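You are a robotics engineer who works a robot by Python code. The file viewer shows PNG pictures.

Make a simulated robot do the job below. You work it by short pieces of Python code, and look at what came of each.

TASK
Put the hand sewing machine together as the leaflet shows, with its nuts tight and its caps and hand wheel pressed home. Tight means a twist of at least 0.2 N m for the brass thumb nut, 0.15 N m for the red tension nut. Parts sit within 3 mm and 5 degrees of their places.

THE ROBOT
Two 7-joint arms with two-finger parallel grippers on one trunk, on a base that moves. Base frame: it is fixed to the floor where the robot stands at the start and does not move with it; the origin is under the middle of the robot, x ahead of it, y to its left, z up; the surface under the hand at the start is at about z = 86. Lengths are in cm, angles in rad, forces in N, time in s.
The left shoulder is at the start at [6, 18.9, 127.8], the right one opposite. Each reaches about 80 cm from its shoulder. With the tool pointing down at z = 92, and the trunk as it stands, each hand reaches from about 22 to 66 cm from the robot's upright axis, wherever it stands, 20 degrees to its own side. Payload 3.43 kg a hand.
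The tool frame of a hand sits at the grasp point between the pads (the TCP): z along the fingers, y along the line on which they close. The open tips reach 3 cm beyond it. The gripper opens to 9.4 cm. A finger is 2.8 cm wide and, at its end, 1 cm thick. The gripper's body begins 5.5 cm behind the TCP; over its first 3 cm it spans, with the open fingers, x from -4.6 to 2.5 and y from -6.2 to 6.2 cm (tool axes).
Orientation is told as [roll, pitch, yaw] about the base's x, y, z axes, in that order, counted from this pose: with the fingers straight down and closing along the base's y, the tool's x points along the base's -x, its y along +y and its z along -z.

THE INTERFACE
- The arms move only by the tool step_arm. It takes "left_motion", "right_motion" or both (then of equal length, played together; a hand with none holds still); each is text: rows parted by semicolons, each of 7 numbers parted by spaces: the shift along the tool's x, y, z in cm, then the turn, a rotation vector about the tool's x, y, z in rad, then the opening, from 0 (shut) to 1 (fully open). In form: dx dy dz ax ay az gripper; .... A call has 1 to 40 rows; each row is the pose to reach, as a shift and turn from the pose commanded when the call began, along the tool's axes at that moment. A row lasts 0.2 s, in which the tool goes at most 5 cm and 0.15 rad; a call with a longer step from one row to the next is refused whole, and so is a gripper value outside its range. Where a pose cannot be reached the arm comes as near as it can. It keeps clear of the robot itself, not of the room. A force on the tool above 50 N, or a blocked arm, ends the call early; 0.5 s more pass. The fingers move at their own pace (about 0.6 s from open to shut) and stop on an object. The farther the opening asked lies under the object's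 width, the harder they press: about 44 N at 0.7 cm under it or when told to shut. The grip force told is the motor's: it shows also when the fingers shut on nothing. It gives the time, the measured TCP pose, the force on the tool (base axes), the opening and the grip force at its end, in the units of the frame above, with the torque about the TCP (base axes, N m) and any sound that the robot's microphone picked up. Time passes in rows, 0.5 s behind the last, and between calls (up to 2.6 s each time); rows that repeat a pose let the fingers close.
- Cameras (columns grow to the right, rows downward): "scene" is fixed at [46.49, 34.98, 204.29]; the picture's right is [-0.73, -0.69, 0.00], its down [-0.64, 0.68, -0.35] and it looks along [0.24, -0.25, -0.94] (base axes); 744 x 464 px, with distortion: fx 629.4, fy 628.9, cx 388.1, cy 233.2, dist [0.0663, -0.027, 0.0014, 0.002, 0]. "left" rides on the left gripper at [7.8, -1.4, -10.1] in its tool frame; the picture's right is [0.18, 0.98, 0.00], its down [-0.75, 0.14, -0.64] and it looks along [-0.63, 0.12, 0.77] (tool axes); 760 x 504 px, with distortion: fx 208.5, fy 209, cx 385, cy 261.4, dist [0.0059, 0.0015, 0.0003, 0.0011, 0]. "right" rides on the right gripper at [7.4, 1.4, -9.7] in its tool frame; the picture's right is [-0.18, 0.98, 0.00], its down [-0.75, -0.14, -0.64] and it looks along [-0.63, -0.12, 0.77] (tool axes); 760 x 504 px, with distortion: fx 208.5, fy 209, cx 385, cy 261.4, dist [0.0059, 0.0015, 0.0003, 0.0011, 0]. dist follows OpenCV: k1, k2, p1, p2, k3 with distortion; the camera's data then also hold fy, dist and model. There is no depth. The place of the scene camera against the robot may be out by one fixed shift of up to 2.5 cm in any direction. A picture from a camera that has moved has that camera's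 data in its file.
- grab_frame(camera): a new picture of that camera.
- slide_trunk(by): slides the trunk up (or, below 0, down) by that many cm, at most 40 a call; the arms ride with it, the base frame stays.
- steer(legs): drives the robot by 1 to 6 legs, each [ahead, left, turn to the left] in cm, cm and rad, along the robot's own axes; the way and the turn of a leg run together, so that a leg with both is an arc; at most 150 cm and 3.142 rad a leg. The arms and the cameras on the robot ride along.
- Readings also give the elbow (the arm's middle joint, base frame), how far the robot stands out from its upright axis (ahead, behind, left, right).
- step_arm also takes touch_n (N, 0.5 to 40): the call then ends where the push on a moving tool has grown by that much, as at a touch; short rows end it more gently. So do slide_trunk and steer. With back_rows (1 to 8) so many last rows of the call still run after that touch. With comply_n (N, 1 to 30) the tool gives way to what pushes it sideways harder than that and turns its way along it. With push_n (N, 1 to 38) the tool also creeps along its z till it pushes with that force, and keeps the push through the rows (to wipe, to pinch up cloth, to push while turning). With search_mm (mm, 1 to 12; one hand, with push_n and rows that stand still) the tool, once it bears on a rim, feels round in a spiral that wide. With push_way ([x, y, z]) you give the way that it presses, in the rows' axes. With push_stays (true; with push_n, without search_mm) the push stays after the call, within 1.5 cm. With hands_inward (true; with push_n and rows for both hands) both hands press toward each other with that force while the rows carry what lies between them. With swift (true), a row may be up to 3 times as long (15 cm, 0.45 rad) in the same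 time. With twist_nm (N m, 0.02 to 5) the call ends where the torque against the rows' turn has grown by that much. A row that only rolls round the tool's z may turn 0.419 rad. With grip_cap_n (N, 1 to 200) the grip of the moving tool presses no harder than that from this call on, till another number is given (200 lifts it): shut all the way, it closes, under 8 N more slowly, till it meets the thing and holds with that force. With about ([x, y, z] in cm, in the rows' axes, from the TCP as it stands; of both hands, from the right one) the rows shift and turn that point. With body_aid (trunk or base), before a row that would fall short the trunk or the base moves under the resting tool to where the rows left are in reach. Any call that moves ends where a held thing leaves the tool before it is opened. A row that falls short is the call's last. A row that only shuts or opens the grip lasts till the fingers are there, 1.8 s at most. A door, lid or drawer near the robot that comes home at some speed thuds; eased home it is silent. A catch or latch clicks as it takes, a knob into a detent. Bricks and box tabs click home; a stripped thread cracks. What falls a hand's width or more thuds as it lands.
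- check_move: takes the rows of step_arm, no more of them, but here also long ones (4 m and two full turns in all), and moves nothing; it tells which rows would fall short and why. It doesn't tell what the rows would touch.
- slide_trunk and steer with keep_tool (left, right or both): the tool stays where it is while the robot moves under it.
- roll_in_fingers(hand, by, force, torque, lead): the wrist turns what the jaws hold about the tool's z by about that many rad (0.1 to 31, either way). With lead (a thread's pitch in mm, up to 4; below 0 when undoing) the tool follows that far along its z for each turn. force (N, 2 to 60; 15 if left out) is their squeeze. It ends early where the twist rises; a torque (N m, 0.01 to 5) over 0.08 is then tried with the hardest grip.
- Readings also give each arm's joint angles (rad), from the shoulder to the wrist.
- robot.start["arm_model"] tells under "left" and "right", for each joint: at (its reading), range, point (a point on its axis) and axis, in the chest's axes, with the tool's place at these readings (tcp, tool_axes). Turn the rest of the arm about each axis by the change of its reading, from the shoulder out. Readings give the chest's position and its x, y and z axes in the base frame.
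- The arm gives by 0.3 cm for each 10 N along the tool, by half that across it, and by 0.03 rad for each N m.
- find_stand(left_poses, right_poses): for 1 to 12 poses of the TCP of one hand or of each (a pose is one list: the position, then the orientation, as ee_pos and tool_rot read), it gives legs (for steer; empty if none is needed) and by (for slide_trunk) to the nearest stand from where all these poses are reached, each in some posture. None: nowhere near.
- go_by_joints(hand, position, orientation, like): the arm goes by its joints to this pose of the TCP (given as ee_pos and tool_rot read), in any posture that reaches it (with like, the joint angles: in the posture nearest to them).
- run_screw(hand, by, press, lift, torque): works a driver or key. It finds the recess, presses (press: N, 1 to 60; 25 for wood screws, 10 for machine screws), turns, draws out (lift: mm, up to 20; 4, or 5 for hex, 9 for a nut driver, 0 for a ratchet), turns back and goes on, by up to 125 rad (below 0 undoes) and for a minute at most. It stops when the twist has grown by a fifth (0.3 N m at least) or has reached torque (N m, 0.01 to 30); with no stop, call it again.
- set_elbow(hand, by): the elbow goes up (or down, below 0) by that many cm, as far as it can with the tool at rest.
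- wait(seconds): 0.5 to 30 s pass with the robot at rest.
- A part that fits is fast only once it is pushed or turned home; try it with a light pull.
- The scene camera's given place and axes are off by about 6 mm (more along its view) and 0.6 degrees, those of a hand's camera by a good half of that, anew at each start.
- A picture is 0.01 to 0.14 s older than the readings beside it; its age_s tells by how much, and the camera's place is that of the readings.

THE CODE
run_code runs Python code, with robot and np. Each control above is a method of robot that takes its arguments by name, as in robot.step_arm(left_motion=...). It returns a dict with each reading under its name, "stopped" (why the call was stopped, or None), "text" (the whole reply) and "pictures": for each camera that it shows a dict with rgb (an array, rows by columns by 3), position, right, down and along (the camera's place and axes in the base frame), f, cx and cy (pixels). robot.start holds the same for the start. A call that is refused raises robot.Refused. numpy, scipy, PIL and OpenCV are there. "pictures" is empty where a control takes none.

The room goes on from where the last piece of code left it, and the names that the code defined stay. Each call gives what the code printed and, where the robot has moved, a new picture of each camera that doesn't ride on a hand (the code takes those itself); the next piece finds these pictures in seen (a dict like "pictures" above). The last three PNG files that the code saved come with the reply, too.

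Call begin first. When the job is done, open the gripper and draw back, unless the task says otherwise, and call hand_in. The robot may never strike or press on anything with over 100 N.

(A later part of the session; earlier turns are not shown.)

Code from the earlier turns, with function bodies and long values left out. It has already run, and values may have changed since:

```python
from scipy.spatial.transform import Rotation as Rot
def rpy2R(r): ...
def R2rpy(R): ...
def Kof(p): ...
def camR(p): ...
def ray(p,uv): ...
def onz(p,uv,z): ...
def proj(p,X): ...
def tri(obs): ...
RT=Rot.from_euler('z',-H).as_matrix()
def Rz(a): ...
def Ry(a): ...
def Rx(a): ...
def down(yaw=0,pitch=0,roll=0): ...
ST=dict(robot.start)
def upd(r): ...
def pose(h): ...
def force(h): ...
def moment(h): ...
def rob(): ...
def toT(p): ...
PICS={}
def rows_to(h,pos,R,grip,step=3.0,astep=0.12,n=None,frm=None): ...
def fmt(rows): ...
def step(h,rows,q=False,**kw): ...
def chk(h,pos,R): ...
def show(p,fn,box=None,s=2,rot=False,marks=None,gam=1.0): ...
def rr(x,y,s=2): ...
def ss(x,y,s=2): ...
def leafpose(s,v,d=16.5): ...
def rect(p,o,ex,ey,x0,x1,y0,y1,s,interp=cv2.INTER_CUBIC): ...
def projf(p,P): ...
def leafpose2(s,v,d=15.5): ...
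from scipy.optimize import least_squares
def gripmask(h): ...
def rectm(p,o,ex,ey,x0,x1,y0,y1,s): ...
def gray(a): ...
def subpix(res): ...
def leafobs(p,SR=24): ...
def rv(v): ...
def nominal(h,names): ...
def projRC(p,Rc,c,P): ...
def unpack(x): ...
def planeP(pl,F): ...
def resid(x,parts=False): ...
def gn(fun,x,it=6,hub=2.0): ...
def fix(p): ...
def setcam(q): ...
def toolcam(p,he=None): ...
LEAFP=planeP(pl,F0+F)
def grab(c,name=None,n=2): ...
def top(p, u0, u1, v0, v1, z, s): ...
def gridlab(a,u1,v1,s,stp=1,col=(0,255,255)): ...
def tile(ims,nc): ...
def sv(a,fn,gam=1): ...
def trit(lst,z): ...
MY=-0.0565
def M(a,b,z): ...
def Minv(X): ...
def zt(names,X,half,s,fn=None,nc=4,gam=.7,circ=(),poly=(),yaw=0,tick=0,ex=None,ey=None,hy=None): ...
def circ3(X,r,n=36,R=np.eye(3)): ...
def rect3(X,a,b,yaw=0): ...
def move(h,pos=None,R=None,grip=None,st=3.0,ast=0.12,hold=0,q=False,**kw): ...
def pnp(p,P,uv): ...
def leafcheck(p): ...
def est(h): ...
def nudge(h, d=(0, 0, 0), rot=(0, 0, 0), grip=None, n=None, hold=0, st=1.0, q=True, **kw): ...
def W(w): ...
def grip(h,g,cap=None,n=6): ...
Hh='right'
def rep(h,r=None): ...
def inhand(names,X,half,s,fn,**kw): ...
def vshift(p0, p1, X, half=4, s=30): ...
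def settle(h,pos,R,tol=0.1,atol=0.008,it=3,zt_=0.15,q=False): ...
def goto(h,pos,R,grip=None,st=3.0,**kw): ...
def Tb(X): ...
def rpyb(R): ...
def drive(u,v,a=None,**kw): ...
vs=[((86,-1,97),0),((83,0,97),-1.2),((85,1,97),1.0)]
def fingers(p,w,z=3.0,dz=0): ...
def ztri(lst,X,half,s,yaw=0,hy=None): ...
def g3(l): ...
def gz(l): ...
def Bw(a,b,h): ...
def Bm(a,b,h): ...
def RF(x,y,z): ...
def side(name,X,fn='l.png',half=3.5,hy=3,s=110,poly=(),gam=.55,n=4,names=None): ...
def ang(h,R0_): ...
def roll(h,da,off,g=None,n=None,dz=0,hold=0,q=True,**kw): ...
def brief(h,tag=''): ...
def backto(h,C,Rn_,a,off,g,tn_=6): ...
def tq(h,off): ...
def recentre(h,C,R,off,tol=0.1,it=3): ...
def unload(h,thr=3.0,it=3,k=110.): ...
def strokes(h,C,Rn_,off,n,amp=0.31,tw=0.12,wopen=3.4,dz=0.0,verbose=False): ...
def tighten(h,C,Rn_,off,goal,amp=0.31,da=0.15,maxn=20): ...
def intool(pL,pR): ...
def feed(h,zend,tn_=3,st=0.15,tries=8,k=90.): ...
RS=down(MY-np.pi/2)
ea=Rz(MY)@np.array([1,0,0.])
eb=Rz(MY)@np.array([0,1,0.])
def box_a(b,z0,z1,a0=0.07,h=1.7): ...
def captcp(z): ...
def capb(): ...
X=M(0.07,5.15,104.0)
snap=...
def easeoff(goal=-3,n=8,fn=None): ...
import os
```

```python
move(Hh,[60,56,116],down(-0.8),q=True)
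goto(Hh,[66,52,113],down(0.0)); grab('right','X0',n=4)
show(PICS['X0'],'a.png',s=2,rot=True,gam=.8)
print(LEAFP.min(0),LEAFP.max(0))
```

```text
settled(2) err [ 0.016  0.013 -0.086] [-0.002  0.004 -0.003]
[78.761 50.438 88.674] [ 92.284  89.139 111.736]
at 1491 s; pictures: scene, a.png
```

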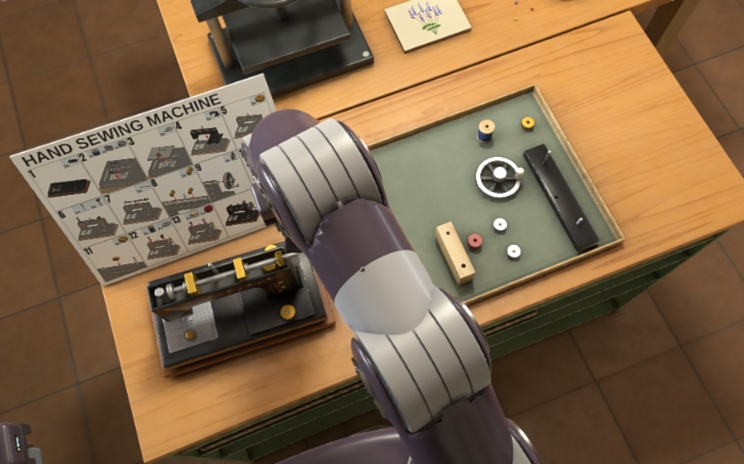

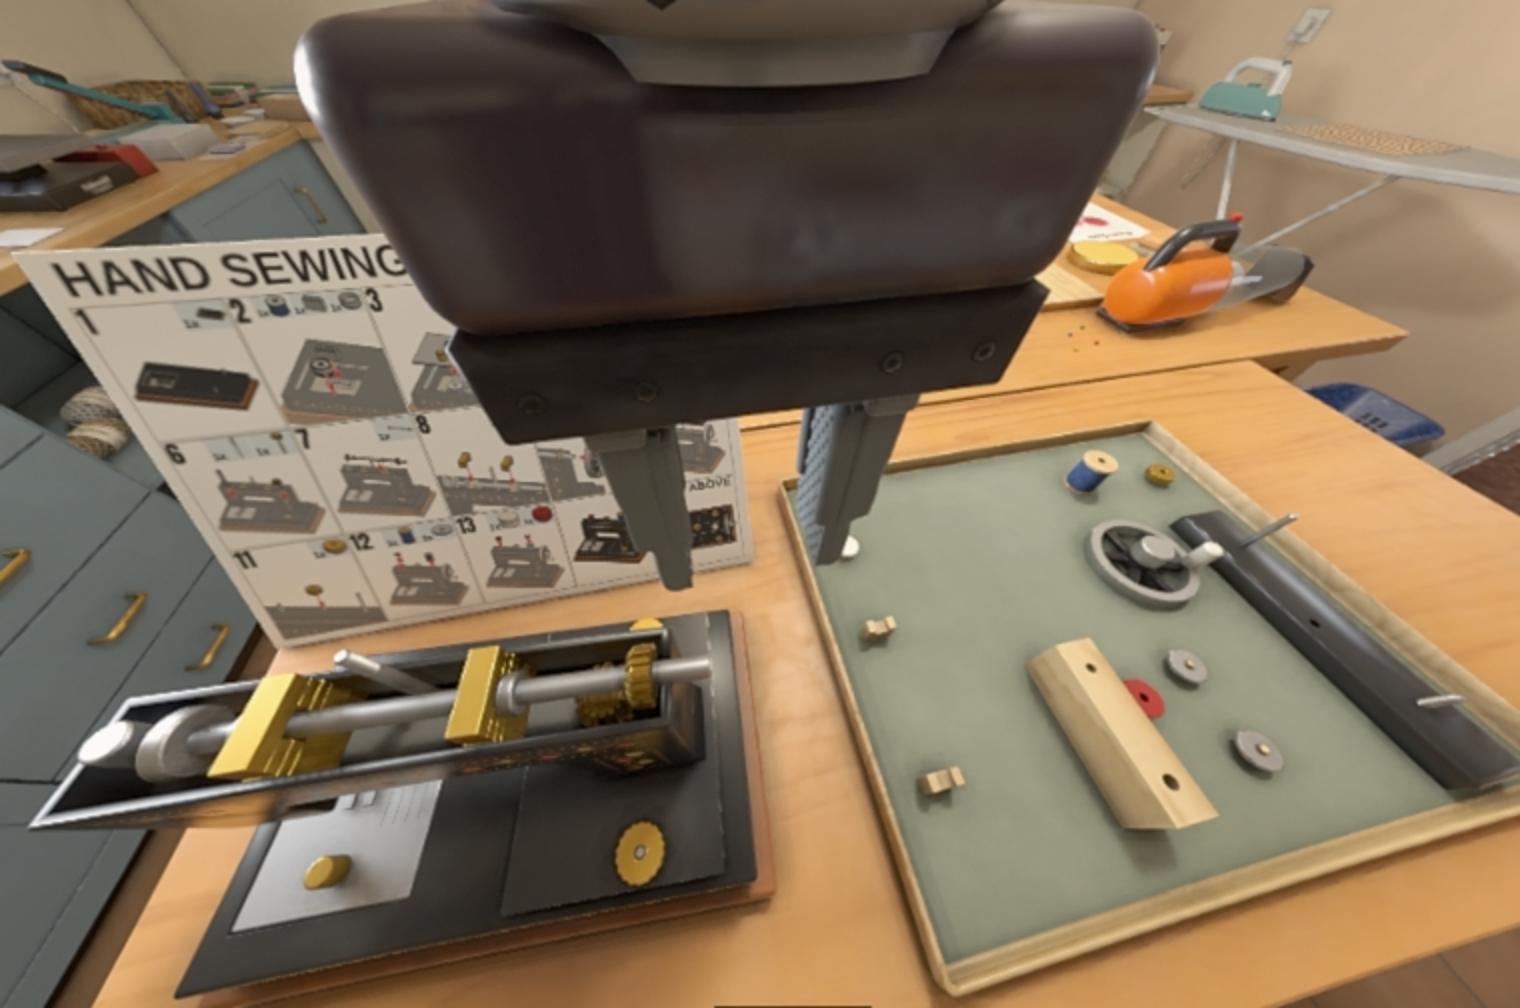

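```python
goto(Hh,[66,46,108],down(0.0)); grab('right','X1',n=4)
goto(Hh,[64,48,109],down(0.9)); grab('right','X2',n=4)
X=M(0.07,-5.2,103.75)
zt(['X0','X1','X2'],X,3,80,'a.png',yaw=MY,tick=.5,gam=.7)
# leaflet rectification
c=LEAFP.mean(0); u_,s_,vt=np.linalg.svd(LEAFP-c); nL=vt[2]*np.sign(-vt[2][0]); exL=np.cross([0,0,1.],nL); exL/=np.linalg.norm(exL); 
if exL[1]>0: exL=-exL
eyL=np.cross(nL,exL); 
if eyL[2]>0: eyL=-eyL
print(nL,exL,eyL)
def leaf(names,x,y,hx,hy,s,fn,nc=2): return zt(names,c+exL*x+eyL*y,hx,s,fn,ex=exL,ey=eyL,hy=hy,nc=nc,gam=1)
leaf(['C2h','C2e','W0R','X1'],11,6,9.5,9,40,'b.png')
```

```text
settled(1) err [-0.026  0.085 -0.063] [-0.    -0.003 -0.002]
settled(2) err [ 0.07  -0.003 -0.083] [0.003 0.006 0.002]
[-0.866 -0.009  0.5  ] [ 0.011 -1.     0.   ] [-0.5   -0.005 -0.866]
at 1496 s; pictures: scene, a.png, b.png
```

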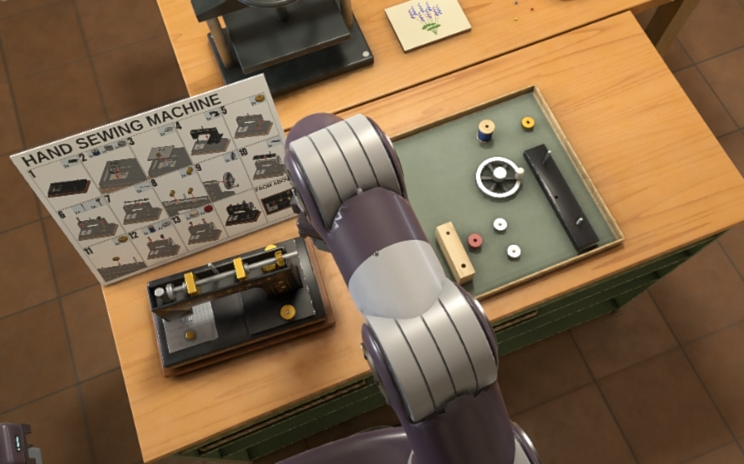

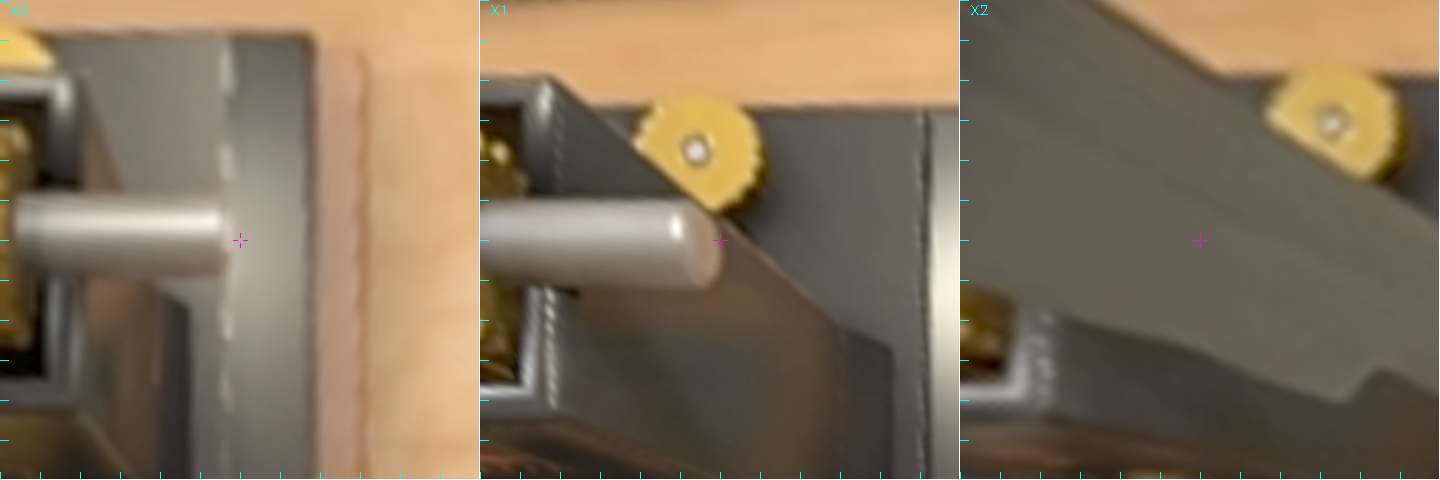

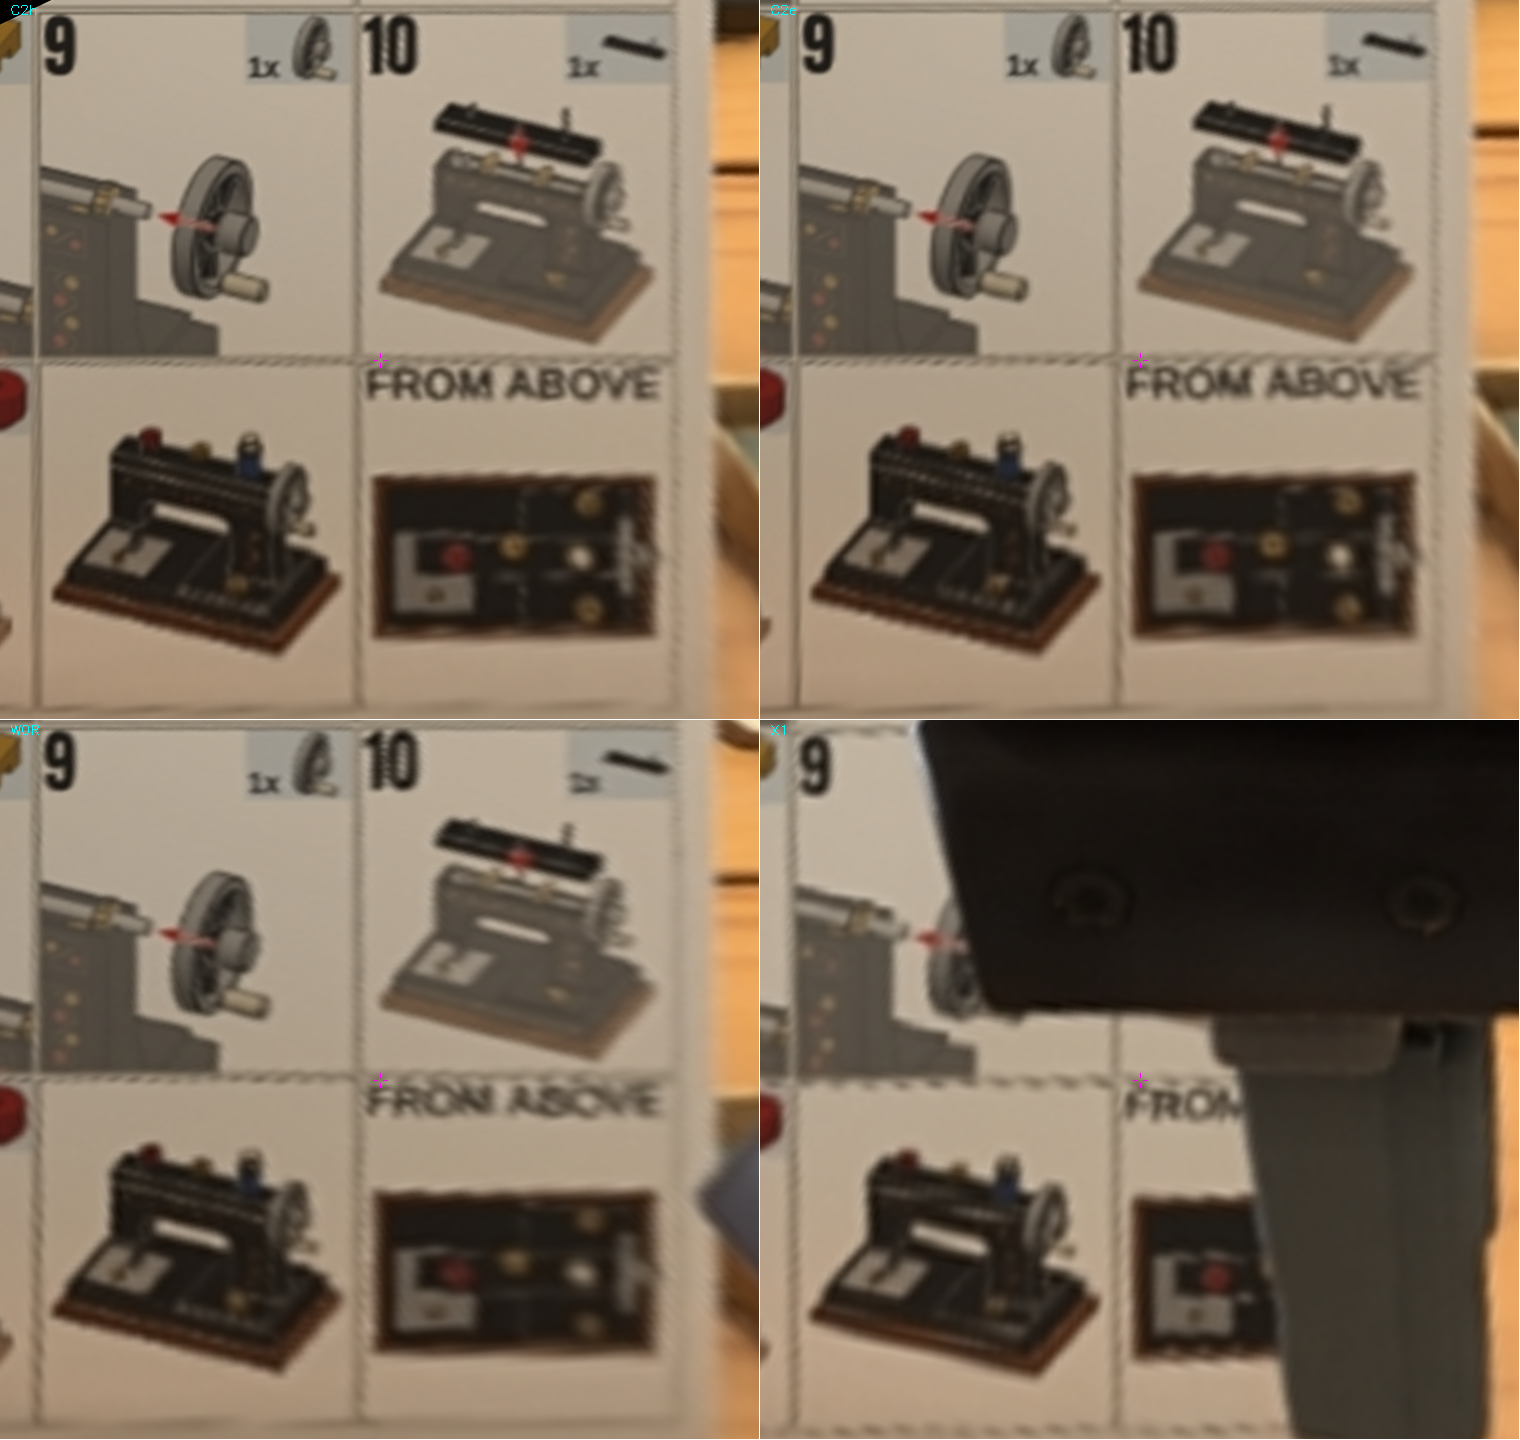

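```python
move(Hh,[58,46,119],down(0.0),q=True)
move(Hh,RF(38,-18,119),down(-0.9),q=True)
drive(16.5,32)
upd(robot.slide_trunk(by=-11)); print(ST['chest position'],pose(Hh)[0],pose('left')[0])
YW=-1.958
print(chk(Hh,[70.5,11.8,100],down(YW)))
goto(Hh,[70.5,9,102],down(YW),grip=W(5.5)); grab('right','Y0',n=3)
goto(Hh,[70.5,11.8,97],down(YW)); grab('right','Y1',n=3)
print(ST['right_joint angles'])
zt(['Y0','Y1'],[70.49,11.82,89.6],5.5,65,'a.png',tick=.5,circ=[1.5,3.87])
show(PICS['Y1'],'b.png',s=2,rot=True,gam=.8)
```

```text
robot [16.966 32.144  0.005] None [43.4, 25.4, 34.6, 25.6]
[28.94, 21.76, 128.43] [ 54.91   14.166 108.17 ] [ 44.16   62.075 110.06 ]
every row is in reach
settled(1) err [ 0.007 -0.058 -0.02 ] [-0.     0.001  0.   ]
settled(2) err [-0.009 -0.046  0.037] [0.    0.    0.001]
[0.037, 0.976, 0.339, 1.229, 0.0, 0.599, 1.927]
at 1511 s; pictures: scene, a.png, b.png
```

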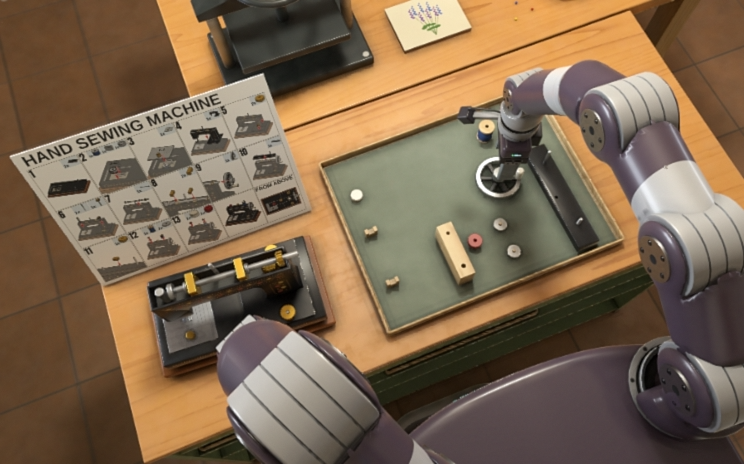

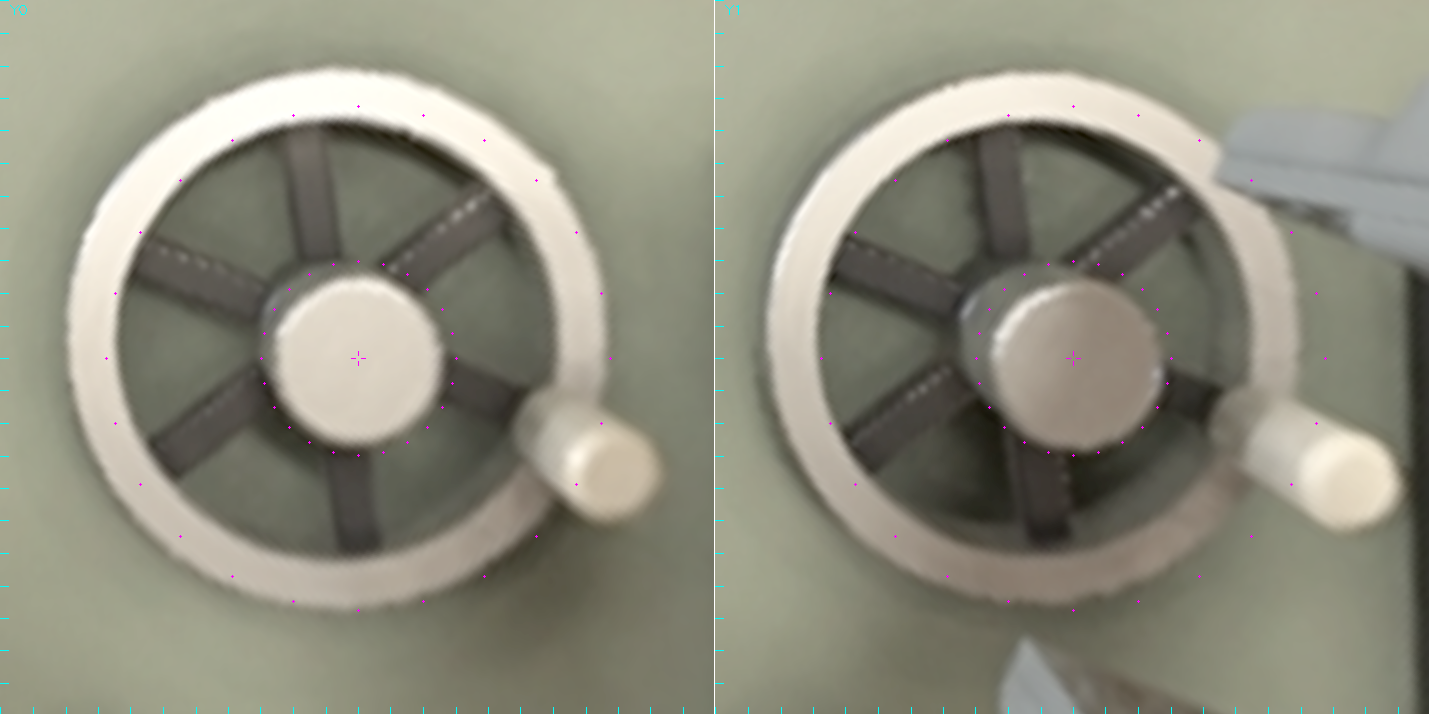

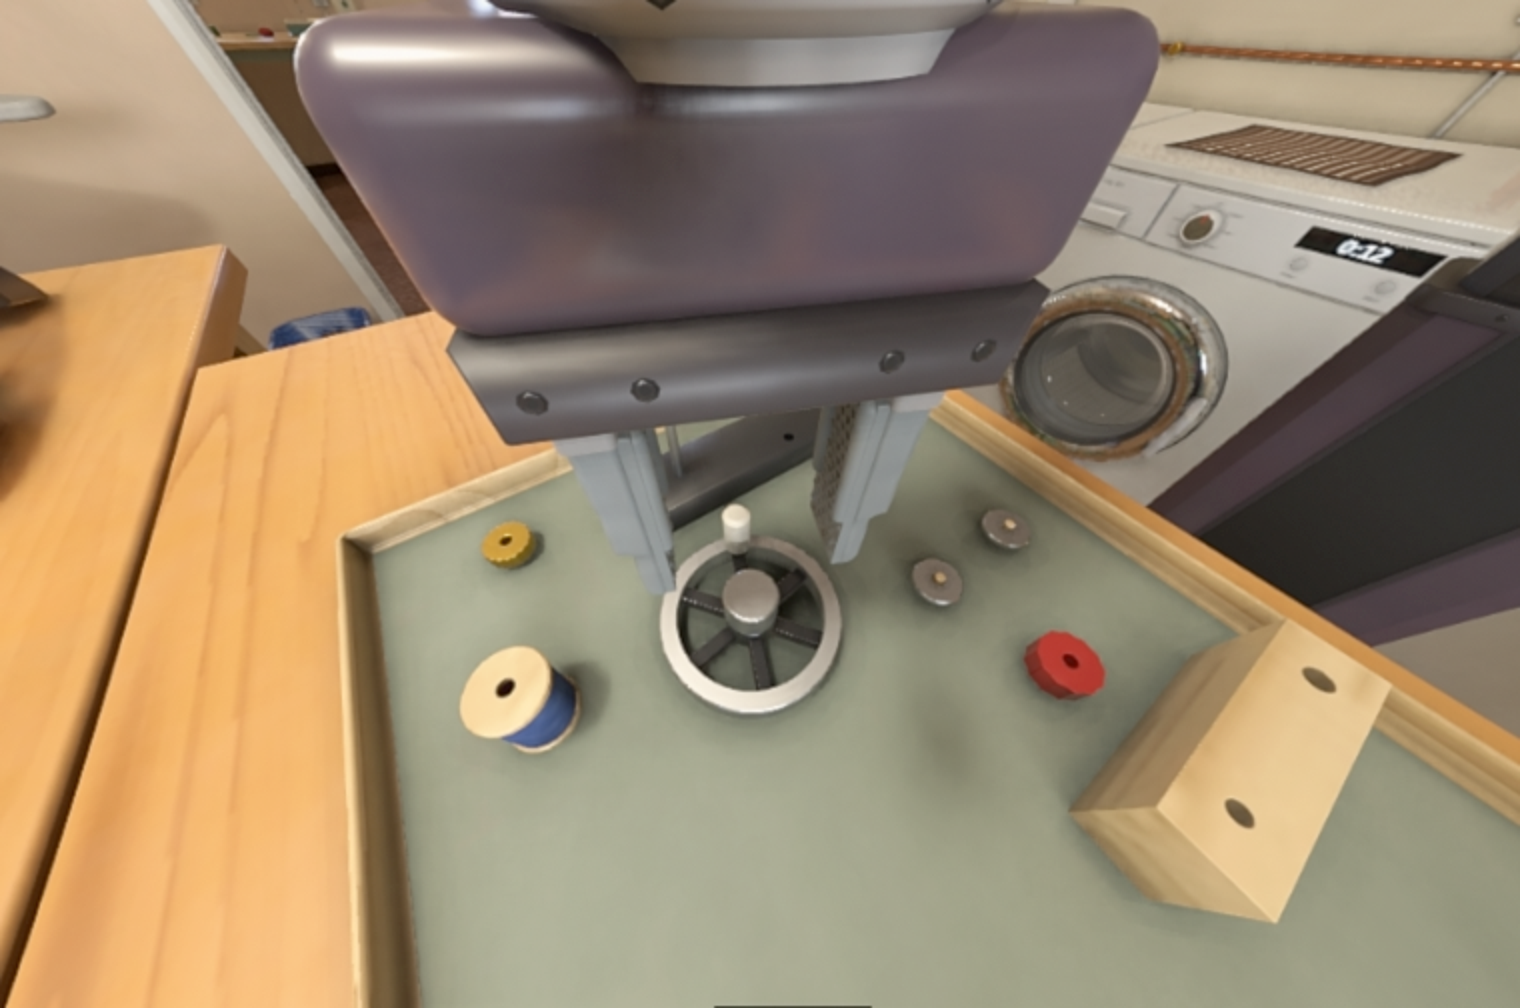

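```python
X=[70.49,11.82,89.6]
print('hub',ztri([('Y0',359,361),('Y1',1077-715,366)],X,5.5,65))
print('rim',ztri([('Y0',338,338),('Y1',1034-715,338)],X,5.5,65))
print('handle',ztri([('Y0',613,472),('Y1',1349-715,482)],X,5.5,65))
print('spoke',ztri([('Y0',320,256),('Y1',1009-715,256)],X,5.5,65))
goto(Hh,[70.5,11.8,98],down(-0.7)); grab('right','Y2',n=3)
zt(['Y0','Y1','Y2'],[70.45,11.8,87.75],5.5,46,'a.png',tick=.5,circ=[1.3,4.5])
zt(['Y0','Y1','Y2'],[70.45,11.8,89.7],2.5,100,'b.png',tick=.5,circ=[1.3])
```

```text
hub (array([70.464, 11.857, 89.892]), array([0.3, 0.3]))
rim (array([70.475, 11.877, 88.087]), array([0.3, 0.4]))
handle (array([69.046,  8.334, 90.859]), array([0.2, 0.3]))
spoke (array([71.725, 12.059, 87.365]), array([0.4, 0.4]))
settled(0) err [-0.053 -0.044  0.035] [ 0.001 -0.003 -0.002]
at 1514 s; pictures: scene, a.png, b.png
```

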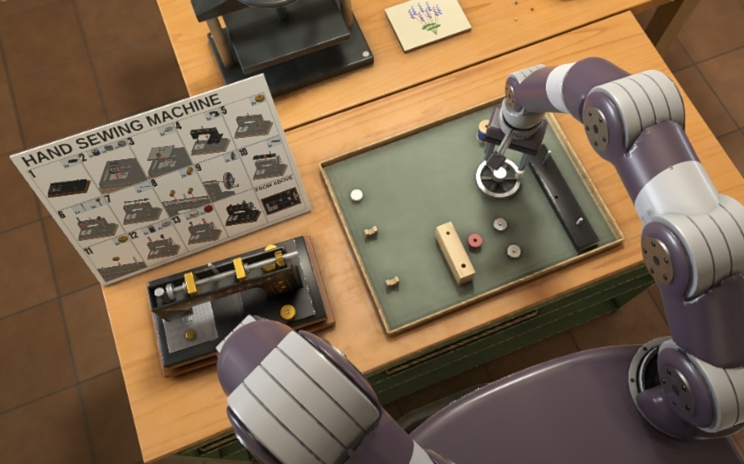

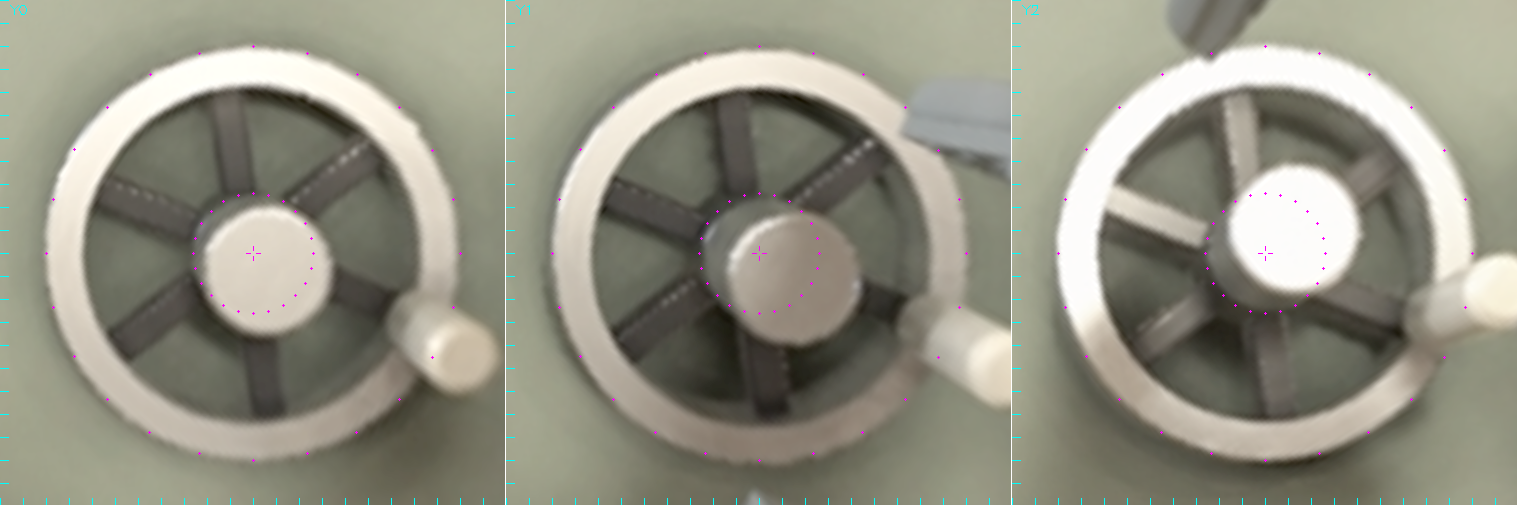

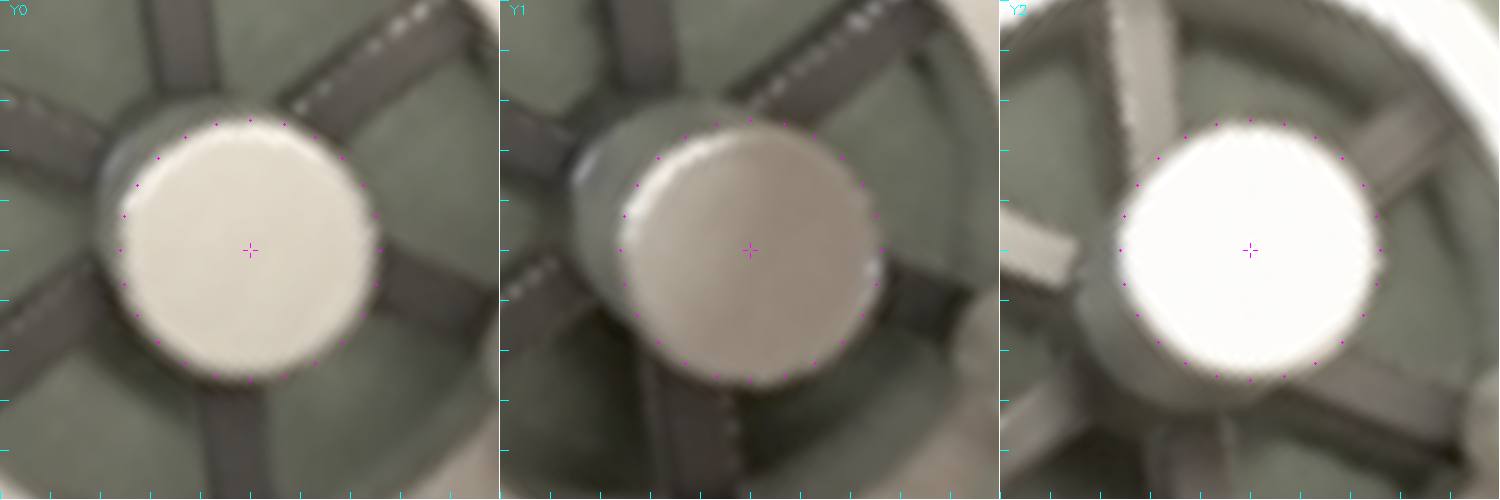

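```python
Rg=down(YW)
goto(Hh,[70.46,11.81,93.6],Rg,grip=W(4.0),tol=0.07)
feed(Hh,90.7,st=0.3)
settle(Hh,[70.46,11.81,90.7],Rg,tol=0.07)
grab('right','Y3',n=2)
F0=force(Hh)
grip(Hh,0,cap=10,n=7); grip(Hh,0,cap=200,n=3)
pg,Rgg=est(Hh); print(pg)
nudge(Hh,[0,0,8],st=1.0,hold=3); rep(Hh)
grab('right','Y4',n=3)
inhand(['Y3','Y4'],[0,0,3.0],5.5,65,'a.png',tick=.5,circ=[4.5,3.6])
inhand(['Y3','Y4'],[0,0,1.0],2.5,130,'b.png',tick=.5,circ=[1.3])
```

```text
settled(2) err [ 0.033 -0.036  0.073] [0.005 0.001 0.002]
z [70.61 11.71 90.64] F [-0.1  0.5 -0.5] M [-0.02 -0.01  0.03] 
settled(3) err [-0.085  0.1    0.087] [-0.004 -0.002 -0.002]
right t=1524.6 p=[70.48 11.85 90.71] rpy=[-0.002  0.004 -1.962] F=[-1.2  0.4  0.3] M=[-0.05  0.01 -0.05] w=2.6 g=13.0
right t=1525.3 p=[70.46 11.9  90.69] rpy=[ 0.     0.001 -1.964] F=[0.1 0.4 0.1] M=[ 0.    0.   -0.03] w=2.58 g=43.0
[70.448 11.877 90.676]
right t=1527.6 p=[70.47 11.86 98.76] rpy=[-0.003  0.003 -1.962] F=[ 0.2 -0.7 -3. ] M=[0.03 0.   0.01] w=2.58 g=42.5
at 1528 s; pictures: scene, a.png, b.png
```

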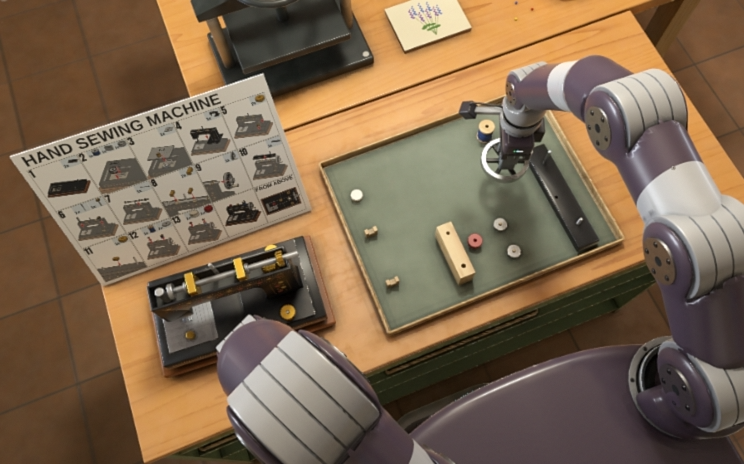

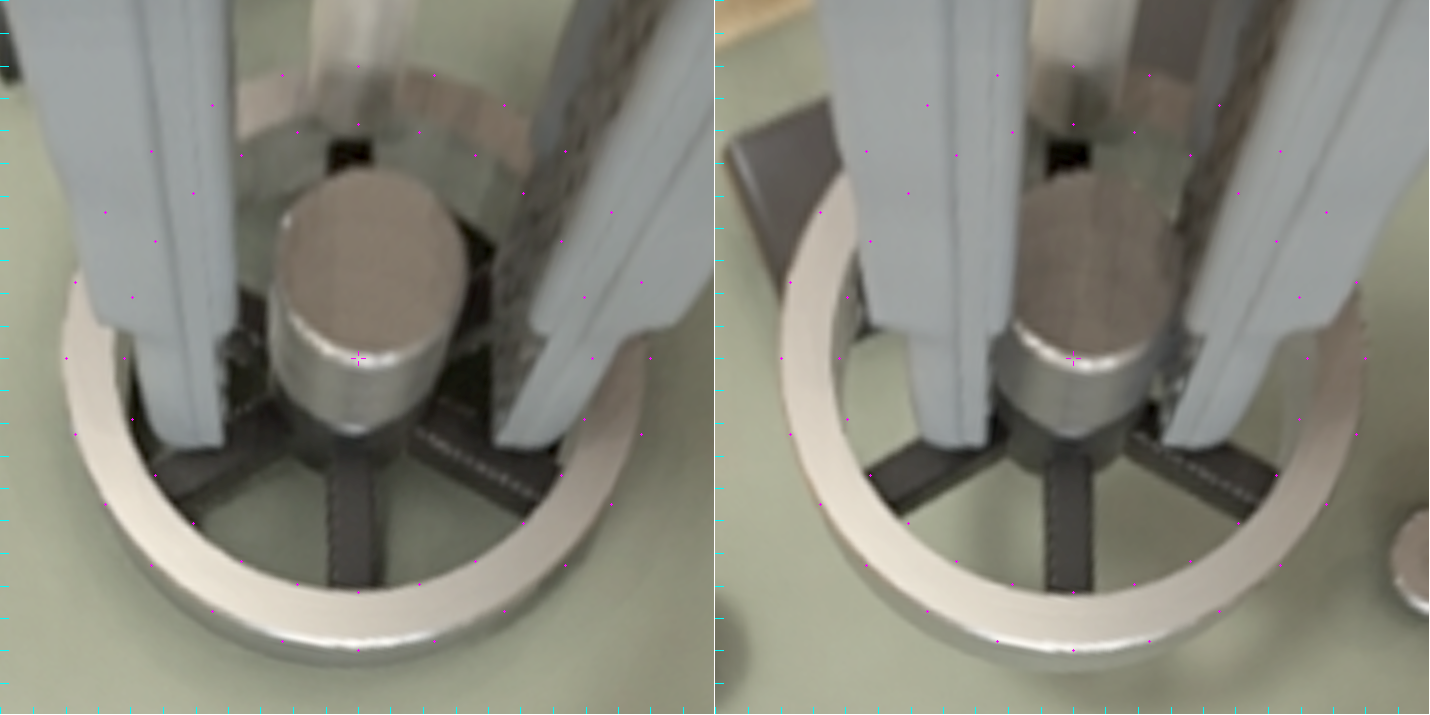

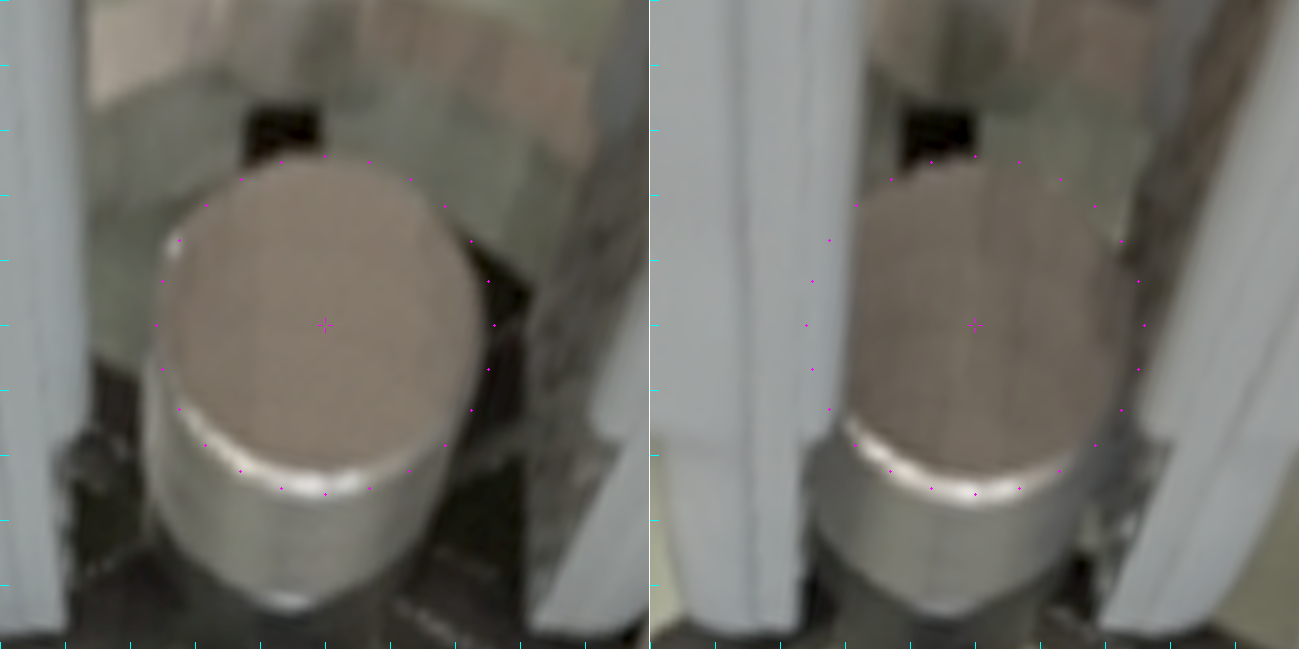

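```python
RW=np.c_[np.array([0,0,1.]),ea,eb]; print(np.linalg.det(RW))
move(Hh,[64,16,112],down(MY-np.pi/2),q=False)
drive(16.5,44)
print(pose(Hh)[0],ST['right_joint angles'])
print([ (j['range']) for j in robot.start['arm_model']['right']['joints']] if 'joints' in robot.start['arm_model']['right'] else robot.start['arm_model']['right'])
print(chk(Hh,[62,40,110],RW))
```

```text
0.9999999999999999
right t=1529.3 p=[ 64.09  15.94 112.18] rpy=[-0.001 -0.001 -1.626] F=[-0.1 -0.2 -3.5] M=[-0.02  0.01  0.  ] w=2.58 g=42.4
robot [16.875 44.066  0.007] None [52.0, 25.4, 34.5, 26.2]
[ 63.489  27.608 112.16 ] [-0.058, 0.443, 0.382, 1.611, -0.002, 0.705, 1.693]
{'at': [-0.08552, 0.01536, 0.45902, 1.88635, 0.0, 0.78051, 0.08535], 'range': [[-2.25147, 2.25147], [-0.31416, 2.70526], [-0.45379, 1.65806], [0.03491, 2.56563], [-2.86234, 2.86234], [-2.00713, 0.95993], [-3.00197, 3.00197]], 'point': [[5.94, -18.89, -10.09], [5.93, -18.89, -0.09], [6.17, -18.87, 15.79], [16.46, -17.99, 28.33], [24.99, -17.26, 24.63], [37.89, -16.15, 11.57], [37.9, -16.15, 4.57]], 'axis': [[0.0005, 0.0, -1.0], [-0.0853, 0.9964, 0.0], [-0.0853, 0.9964, 0.0], [-0.0853, 0.9964, 0.0], [0.7016, 0.0601, -0.71], [-0.0854, 0.9963, 0.0], [0.0007, 0.0, -1.0]], 'slides': [False, False, False, False, False, False, False], 'tcp': [37.91, -16.15, -8.93], 'tool_axes': [[-1.0, -0.0001, -0.0007], [-0.0001, 1.0, 0.0], [0.0007, 0.0, -1.0]]}
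right hand would fall short: row 5, 6, 7, 8 (row 5: joint 6 at its end (1 is at the shoulder); short by 1.1 cm and 0.14 rad; another posture of the arm reaches the last pose; with body_aid the robot looks for a place from which the rows are in reach)
at 1531 s; pictures: scene
```

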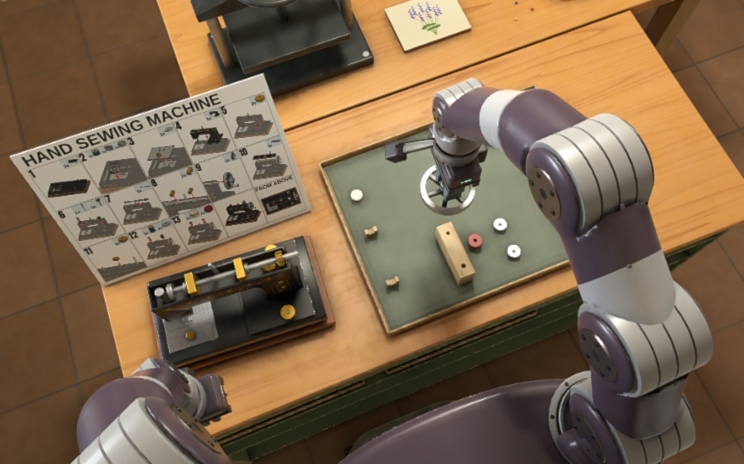

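```python
print([k for k in ST.keys()])
AM=robot.start['arm_model']
def chest():
    c=RT@np.array(ST['chest position']); 
    ax=[k for k in ST if k.startswith('chest') and k!='chest position']; return c,ax
print(chest(), [ST[k] for k in chest()[1]])
```

```text
['stopped', 'text', 'time_s', 'left_ee_pos', 'left_tool_rot', 'left_ft_force', 'left_moment', 'left_gripper_width', 'left_grip_force', 'left_joint angles', 'left_elbow', 'right_ee_pos', 'right_tool_rot', 'right_ft_force', 'right_moment', 'right_gripper_width', 'right_grip_force', 'right_joint angles', 'right_elbow', 'trunk travel left (down, up)', 'robot x, y, heading', 'stands out', 'chest position', 'chest axes', 'pictures', 'arm_model', "right joints allow a turn about the tool's z of", 'right hand out of reach, approached as far as the arm can', "left joints allow a turn about the tool's z of", 'stopped in row 11 (right hand)', 'left_mean force', 'right_mean force', 'stopped in row 7 (right hand)', 'stopped in row 6 (right hand)', 'the right tool went since the first touch', 'stopped in row 5 (right hand)', 'stopped in row 8 (right hand)', 'stopped in row 10 (right hand)', 'stopped in row 25 (right hand)', 'stopped in row 3 (right hand)', 'stopped in row 18 (right hand)', 'stopped in row 19 (right hand)', 'stopped in row 38 (right hand)', 'stopped in row 17 (right hand)', 'heard', 'stopped in row 13 (right hand)']
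(array([ 16.47 ,  43.684, 128.4  ]), ['chest axes']) [[[0.9064, -0.4223, -0.0008], [0.4223, 0.9064, 0.0004], [0.0005, -0.0007, 1.0]]]
at 1531 s; pictures: none, as the robot has not moved
```

```python
print(ST['chest axes'], RT, rob())
def chestT():
    A=np.array(ST['chest axes'],float)
    return RT@np.array(ST['chest position']), RT@A.T
def FK(h,q,ch=None):
    m=AM[h]; c,Rc=chestT() if ch is None else ch
    Rr=np.eye(3); tt=np.zeros(3); P=[]
    for i in range(7):
        ax=np.array(m['axis'][i]); ax=ax/np.linalg.norm(ax); pt_=np.array(m['point'][i])
        P.append(c+Rc@(Rr@pt_+tt))
        Ri=Rot.from_rotvec(ax*(q[i]-m['at'][i])).as_matrix()
        tt=Rr@(pt_-Ri@pt_)+tt; Rr=Rr@Ri
    return c+Rc@(Rr@np.array(m['tcp'])+tt), Rc@Rr@np.array(m['tool_axes']).T, np.array(P)
p,R,P=FK(Hh,ST['right_joint angles']); print(p,R,pose(Hh),P, RT@np.array(ST['right_elbow']))
```

```text
[[0.9064, -0.4223, -0.0008], [0.4223, 0.9064, 0.0004], [0.0005, -0.0007, 1.0]] [[ 0.903 -0.43   0.   ]
 [ 0.43   0.903  0.   ]
 [ 0.     0.     1.   ]] [16.875 44.066  0.007]
[ 63.488  27.573 112.016] [[ 0.054  0.999  0.   ]
 [ 0.999 -0.054 -0.001]
 [-0.001  0.    -1.   ]] (array([ 63.489,  27.608, 112.16 ]), array([[ 0.054,  0.999,  0.002],
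       [ 0.999, -0.054, -0.   ],
       [-0.   ,  0.002, -1.   ]])) [[ 22.572  24.853 118.298]
 [ 22.569  24.849 128.298]
 [ 29.369  25.297 142.643]
 [ 43.35   26.229 150.861]
 [ 51.587  26.782 146.522]
 [ 63.477  27.591 132.516]
 [ 63.484  27.585 125.516]] [ 43.307  26.392 151.02 ]
at 1531 s; pictures: none, as the robot has not moved
```

```python
def IK(h,pos,R,q0,w=0.02,ch=None,marg=0.03):
    rg=np.array(AM[h]['range']); q0=np.clip(q0,rg[:,0]+marg+1e-3,rg[:,1]-marg-1e-3)
    def f(q):
        p,Rq,_=FK(h,q,ch); return np.r_[p-pos,20*Rot.from_matrix(Rq@R.T).as_rotvec(),w*(q-q0)]
    s_=least_squares(f,q0,bounds=(rg[:,0]+marg,rg[:,1]-marg)); return s_.x,np.linalg.norm(s_.fun[:6])
def sols(h,pos,R,n=40,ch=None):
    rg=np.array(AM[h]['range']); rs=np.random.RandomState(0); out=[]
    for i in range(n):
        q0=rs.uniform(rg[:,0],rg[:,1]); q0[:4]=np.array([0,0.5,0.4,1.6])+rs.randn(4)*0.2
        q,e=IK(h,np.array(pos,float),R,q0,ch=ch)
        if e<0.05 and not any(np.abs(q[4:]-o[4:]).max()<0.5 for o in out): out.append(q)
    return out
tg=M(0.07,-7.5,103.75)
for T in (tg,[60,36,112]):
    for q in sols(Hh,T,RW): print(np.round(T,1),q.round(2),FK(Hh,q)[2][[3,4,5,6]].round(0).tolist())
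```

```text
[ 63.6  51.7 103.8] [-0.15  1.05  0.84  0.9  -1.37 -1.5  -2.8 ] [[50.0, 29.0, 128.0], [56.0, 30.0, 121.0], [62.0, 31.0, 104.0], [63.0, 38.0, 104.0]]
[ 60  36 112] [ 0.26  0.69  0.9   1.24 -1.76 -1.63 -2.84] [[48.0, 18.0, 137.0], [53.0, 17.0, 130.0], [59.0, 16.0, 112.0], [59.0, 23.0, 112.0]]
at 1531 s; pictures: none, as the robot has not moved
```

```python
move(Hh,[61,24,116],down(-0.2),q=True)
move(Hh,[61,24,116],down(0.9),q=False)
qa=np.array(ST['right_joint angles']); print(qa)
STG=np.array([59,33,117.])
qb,e=IK(Hh,STG,RW,np.array([0.26,0.69,0.9,1.24,-1.76,-1.63,-2.84])); print(qb.round(2),e)
for t in np.linspace(0,1,9):
    p,R,P=FK(Hh,qa+(qb-qa)*t); print(round(t,2),p.round(1),R[:,2].round(2),(p+R@[8.2,1.5,-10.8]).round(0))
print(R2rpy(RT.T@RW), np.abs(RT@rpy2R(R2rpy(RT.T@RW))-RW).max())
```

```text
right t=1536.3 p=[ 60.88  23.86 115.95] rpy=[ 0.003 -0.003  0.909] F=[ 0.3 -0.8 -3. ] M=[-0.    0.03 -0.02] w=2.58 g=42.9
[ 0.038  0.291  0.38   1.712  0.003  0.756 -0.941]
[ 0.35  0.53  0.89  1.35 -1.83 -1.67 -2.78] 5.47170976081553e-06
0.0 [ 60.9  23.9 116. ] [ 0.  0. -1.] [ 55.  18. 127.]
0.12 [ 66.5  20.  114.5] [ 0.26 -0.12 -0.96] [ 60.  14. 125.]
0.25 [ 71.6  18.4 114.1] [ 0.49 -0.12 -0.86] [ 66.  11. 124.]
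0.38 [ 75.3  19.3 114.1] [ 0.67 -0.   -0.74] [ 71.  12. 125.]
0.5 [ 76.8  22.2 114.3] [ 0.76  0.22 -0.61] [ 73.  15. 125.]
0.62 [ 75.6  26.2 114.3] [ 0.73  0.48 -0.49] [ 73.  18. 125.]
0.75 [ 71.9  30.  114.6] [ 0.58  0.73 -0.35] [ 70.  22. 125.]
0.88 [ 66.   32.6 115.4] [ 0.34  0.92 -0.2 ] [ 65.  23. 125.]
1.0 [ 59.  33. 117.] [0.06 1.   0.  ] [ 60.  22. 125.]
solution.py:74: UserWarning: Gimbal lock detected. Setting third angle to zero since it is not possible to uniquely determine all angles.
[2.072 1.571 0.   ] 1.3183898417423734e-16
at 1536 s; pictures: scene
```

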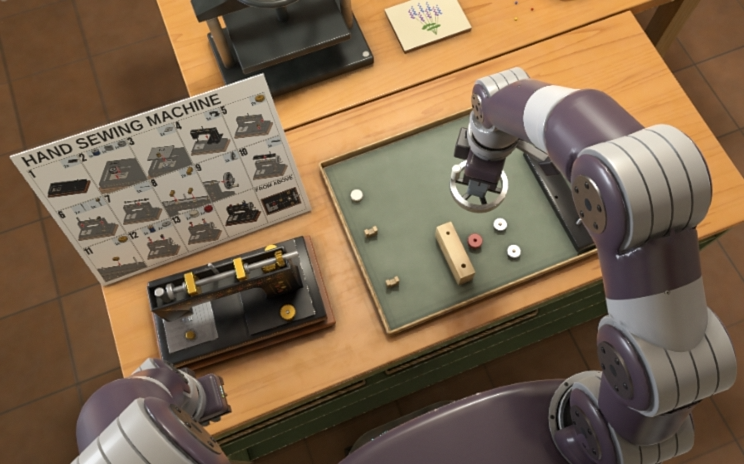

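```python
import warnings; warnings.filterwarnings('ignore')
def gbj(h,pos,R,like=None):
    kw={} if like is None else {'like':[float(x) for x in like]}
    r=upd(robot.go_by_joints(hand=h,position=[float(x) for x in RT.T@np.array(pos,float)],orientation=[float(x) for x in R2rpy(RT.T@R)],**kw)); rep(h,r); print(ST[h+'_joint angles']); return r
gbj(Hh,STG,RW,qb)
print(pose(Hh),est(Hh))
grab('right','Y5',n=3)
inhand(['Y4','Y5'],[0,0,3.0],5.5,65,'a.png',tick=.5,circ=[4.5,3.6])
show(PICS['Y5'],'b.png',s=2,rot=False,gam=.8)
```

```text
Traceback (most recent call last):
  File "code137", line 5, in <module>
    gbj(Hh,STG,RW,qb)
    ~~~^^^^^^^^^^^^^^
  File "code137", line 4, in gbj
    r=upd(robot.go_by_joints(hand=h,position=[float(x) for x in RT.T@np.array(pos,float)],orientation=[float(x) for x in R2rpy(RT.T@R)],**kw)); rep(h,r); print(ST[h+'_joint angles']); return r
          ~~~~~~~~~~~~~~~~~~^^^^^^^^^^^^^^^^^^^^^^^^^^^^^^^^^^^^^^^^^^^^^^^^^^^^^^^^^^^^^^^^^^^^^^^^^^^^^^^^^^^^^^^^^^^^^^^^^^^^^^^^^^^^^^^^^
Refused: it found no way there; nothing moved
at 1536 s; pictures: scene
```

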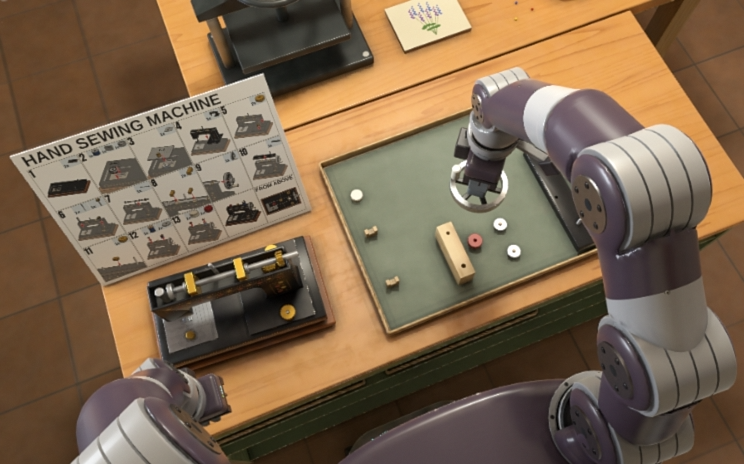

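```python
qm=qa+(qb-qa)*0.55; qm[4]=-0.7
pm,Rm,_=FK(Hh,qm); print(qm.round(2),pm.round(1),Rm[:,2].round(2))
gbj(Hh,pm,Rm,qm)
print(chk(Hh,STG,RW))
```

```text
[ 0.21  0.42  0.66  1.51 -0.7  -0.58 -1.95] [ 78.4  21.1 115.7] [ 0.85  0.19 -0.5 ]
Traceback (most recent call last):
  File "code138", line 3, in <module>
    gbj(Hh,pm,Rm,qm)
    ~~~^^^^^^^^^^^^^
  File "code137", line 4, in gbj
    r=upd(robot.go_by_joints(hand=h,position=[float(x) for x in RT.T@np.array(pos,float)],orientation=[float(x) for x in R2rpy(RT.T@R)],**kw)); rep(h,r); print(ST[h+'_joint angles']); return r
          ~~~~~~~~~~~~~~~~~~^^^^^^^^^^^^^^^^^^^^^^^^^^^^^^^^^^^^^^^^^^^^^^^^^^^^^^^^^^^^^^^^^^^^^^^^^^^^^^^^^^^^^^^^^^^^^^^^^^^^^^^^^^^^^^^^^
Refused: it found no way there; nothing moved
at 1536 s; pictures: scene
```

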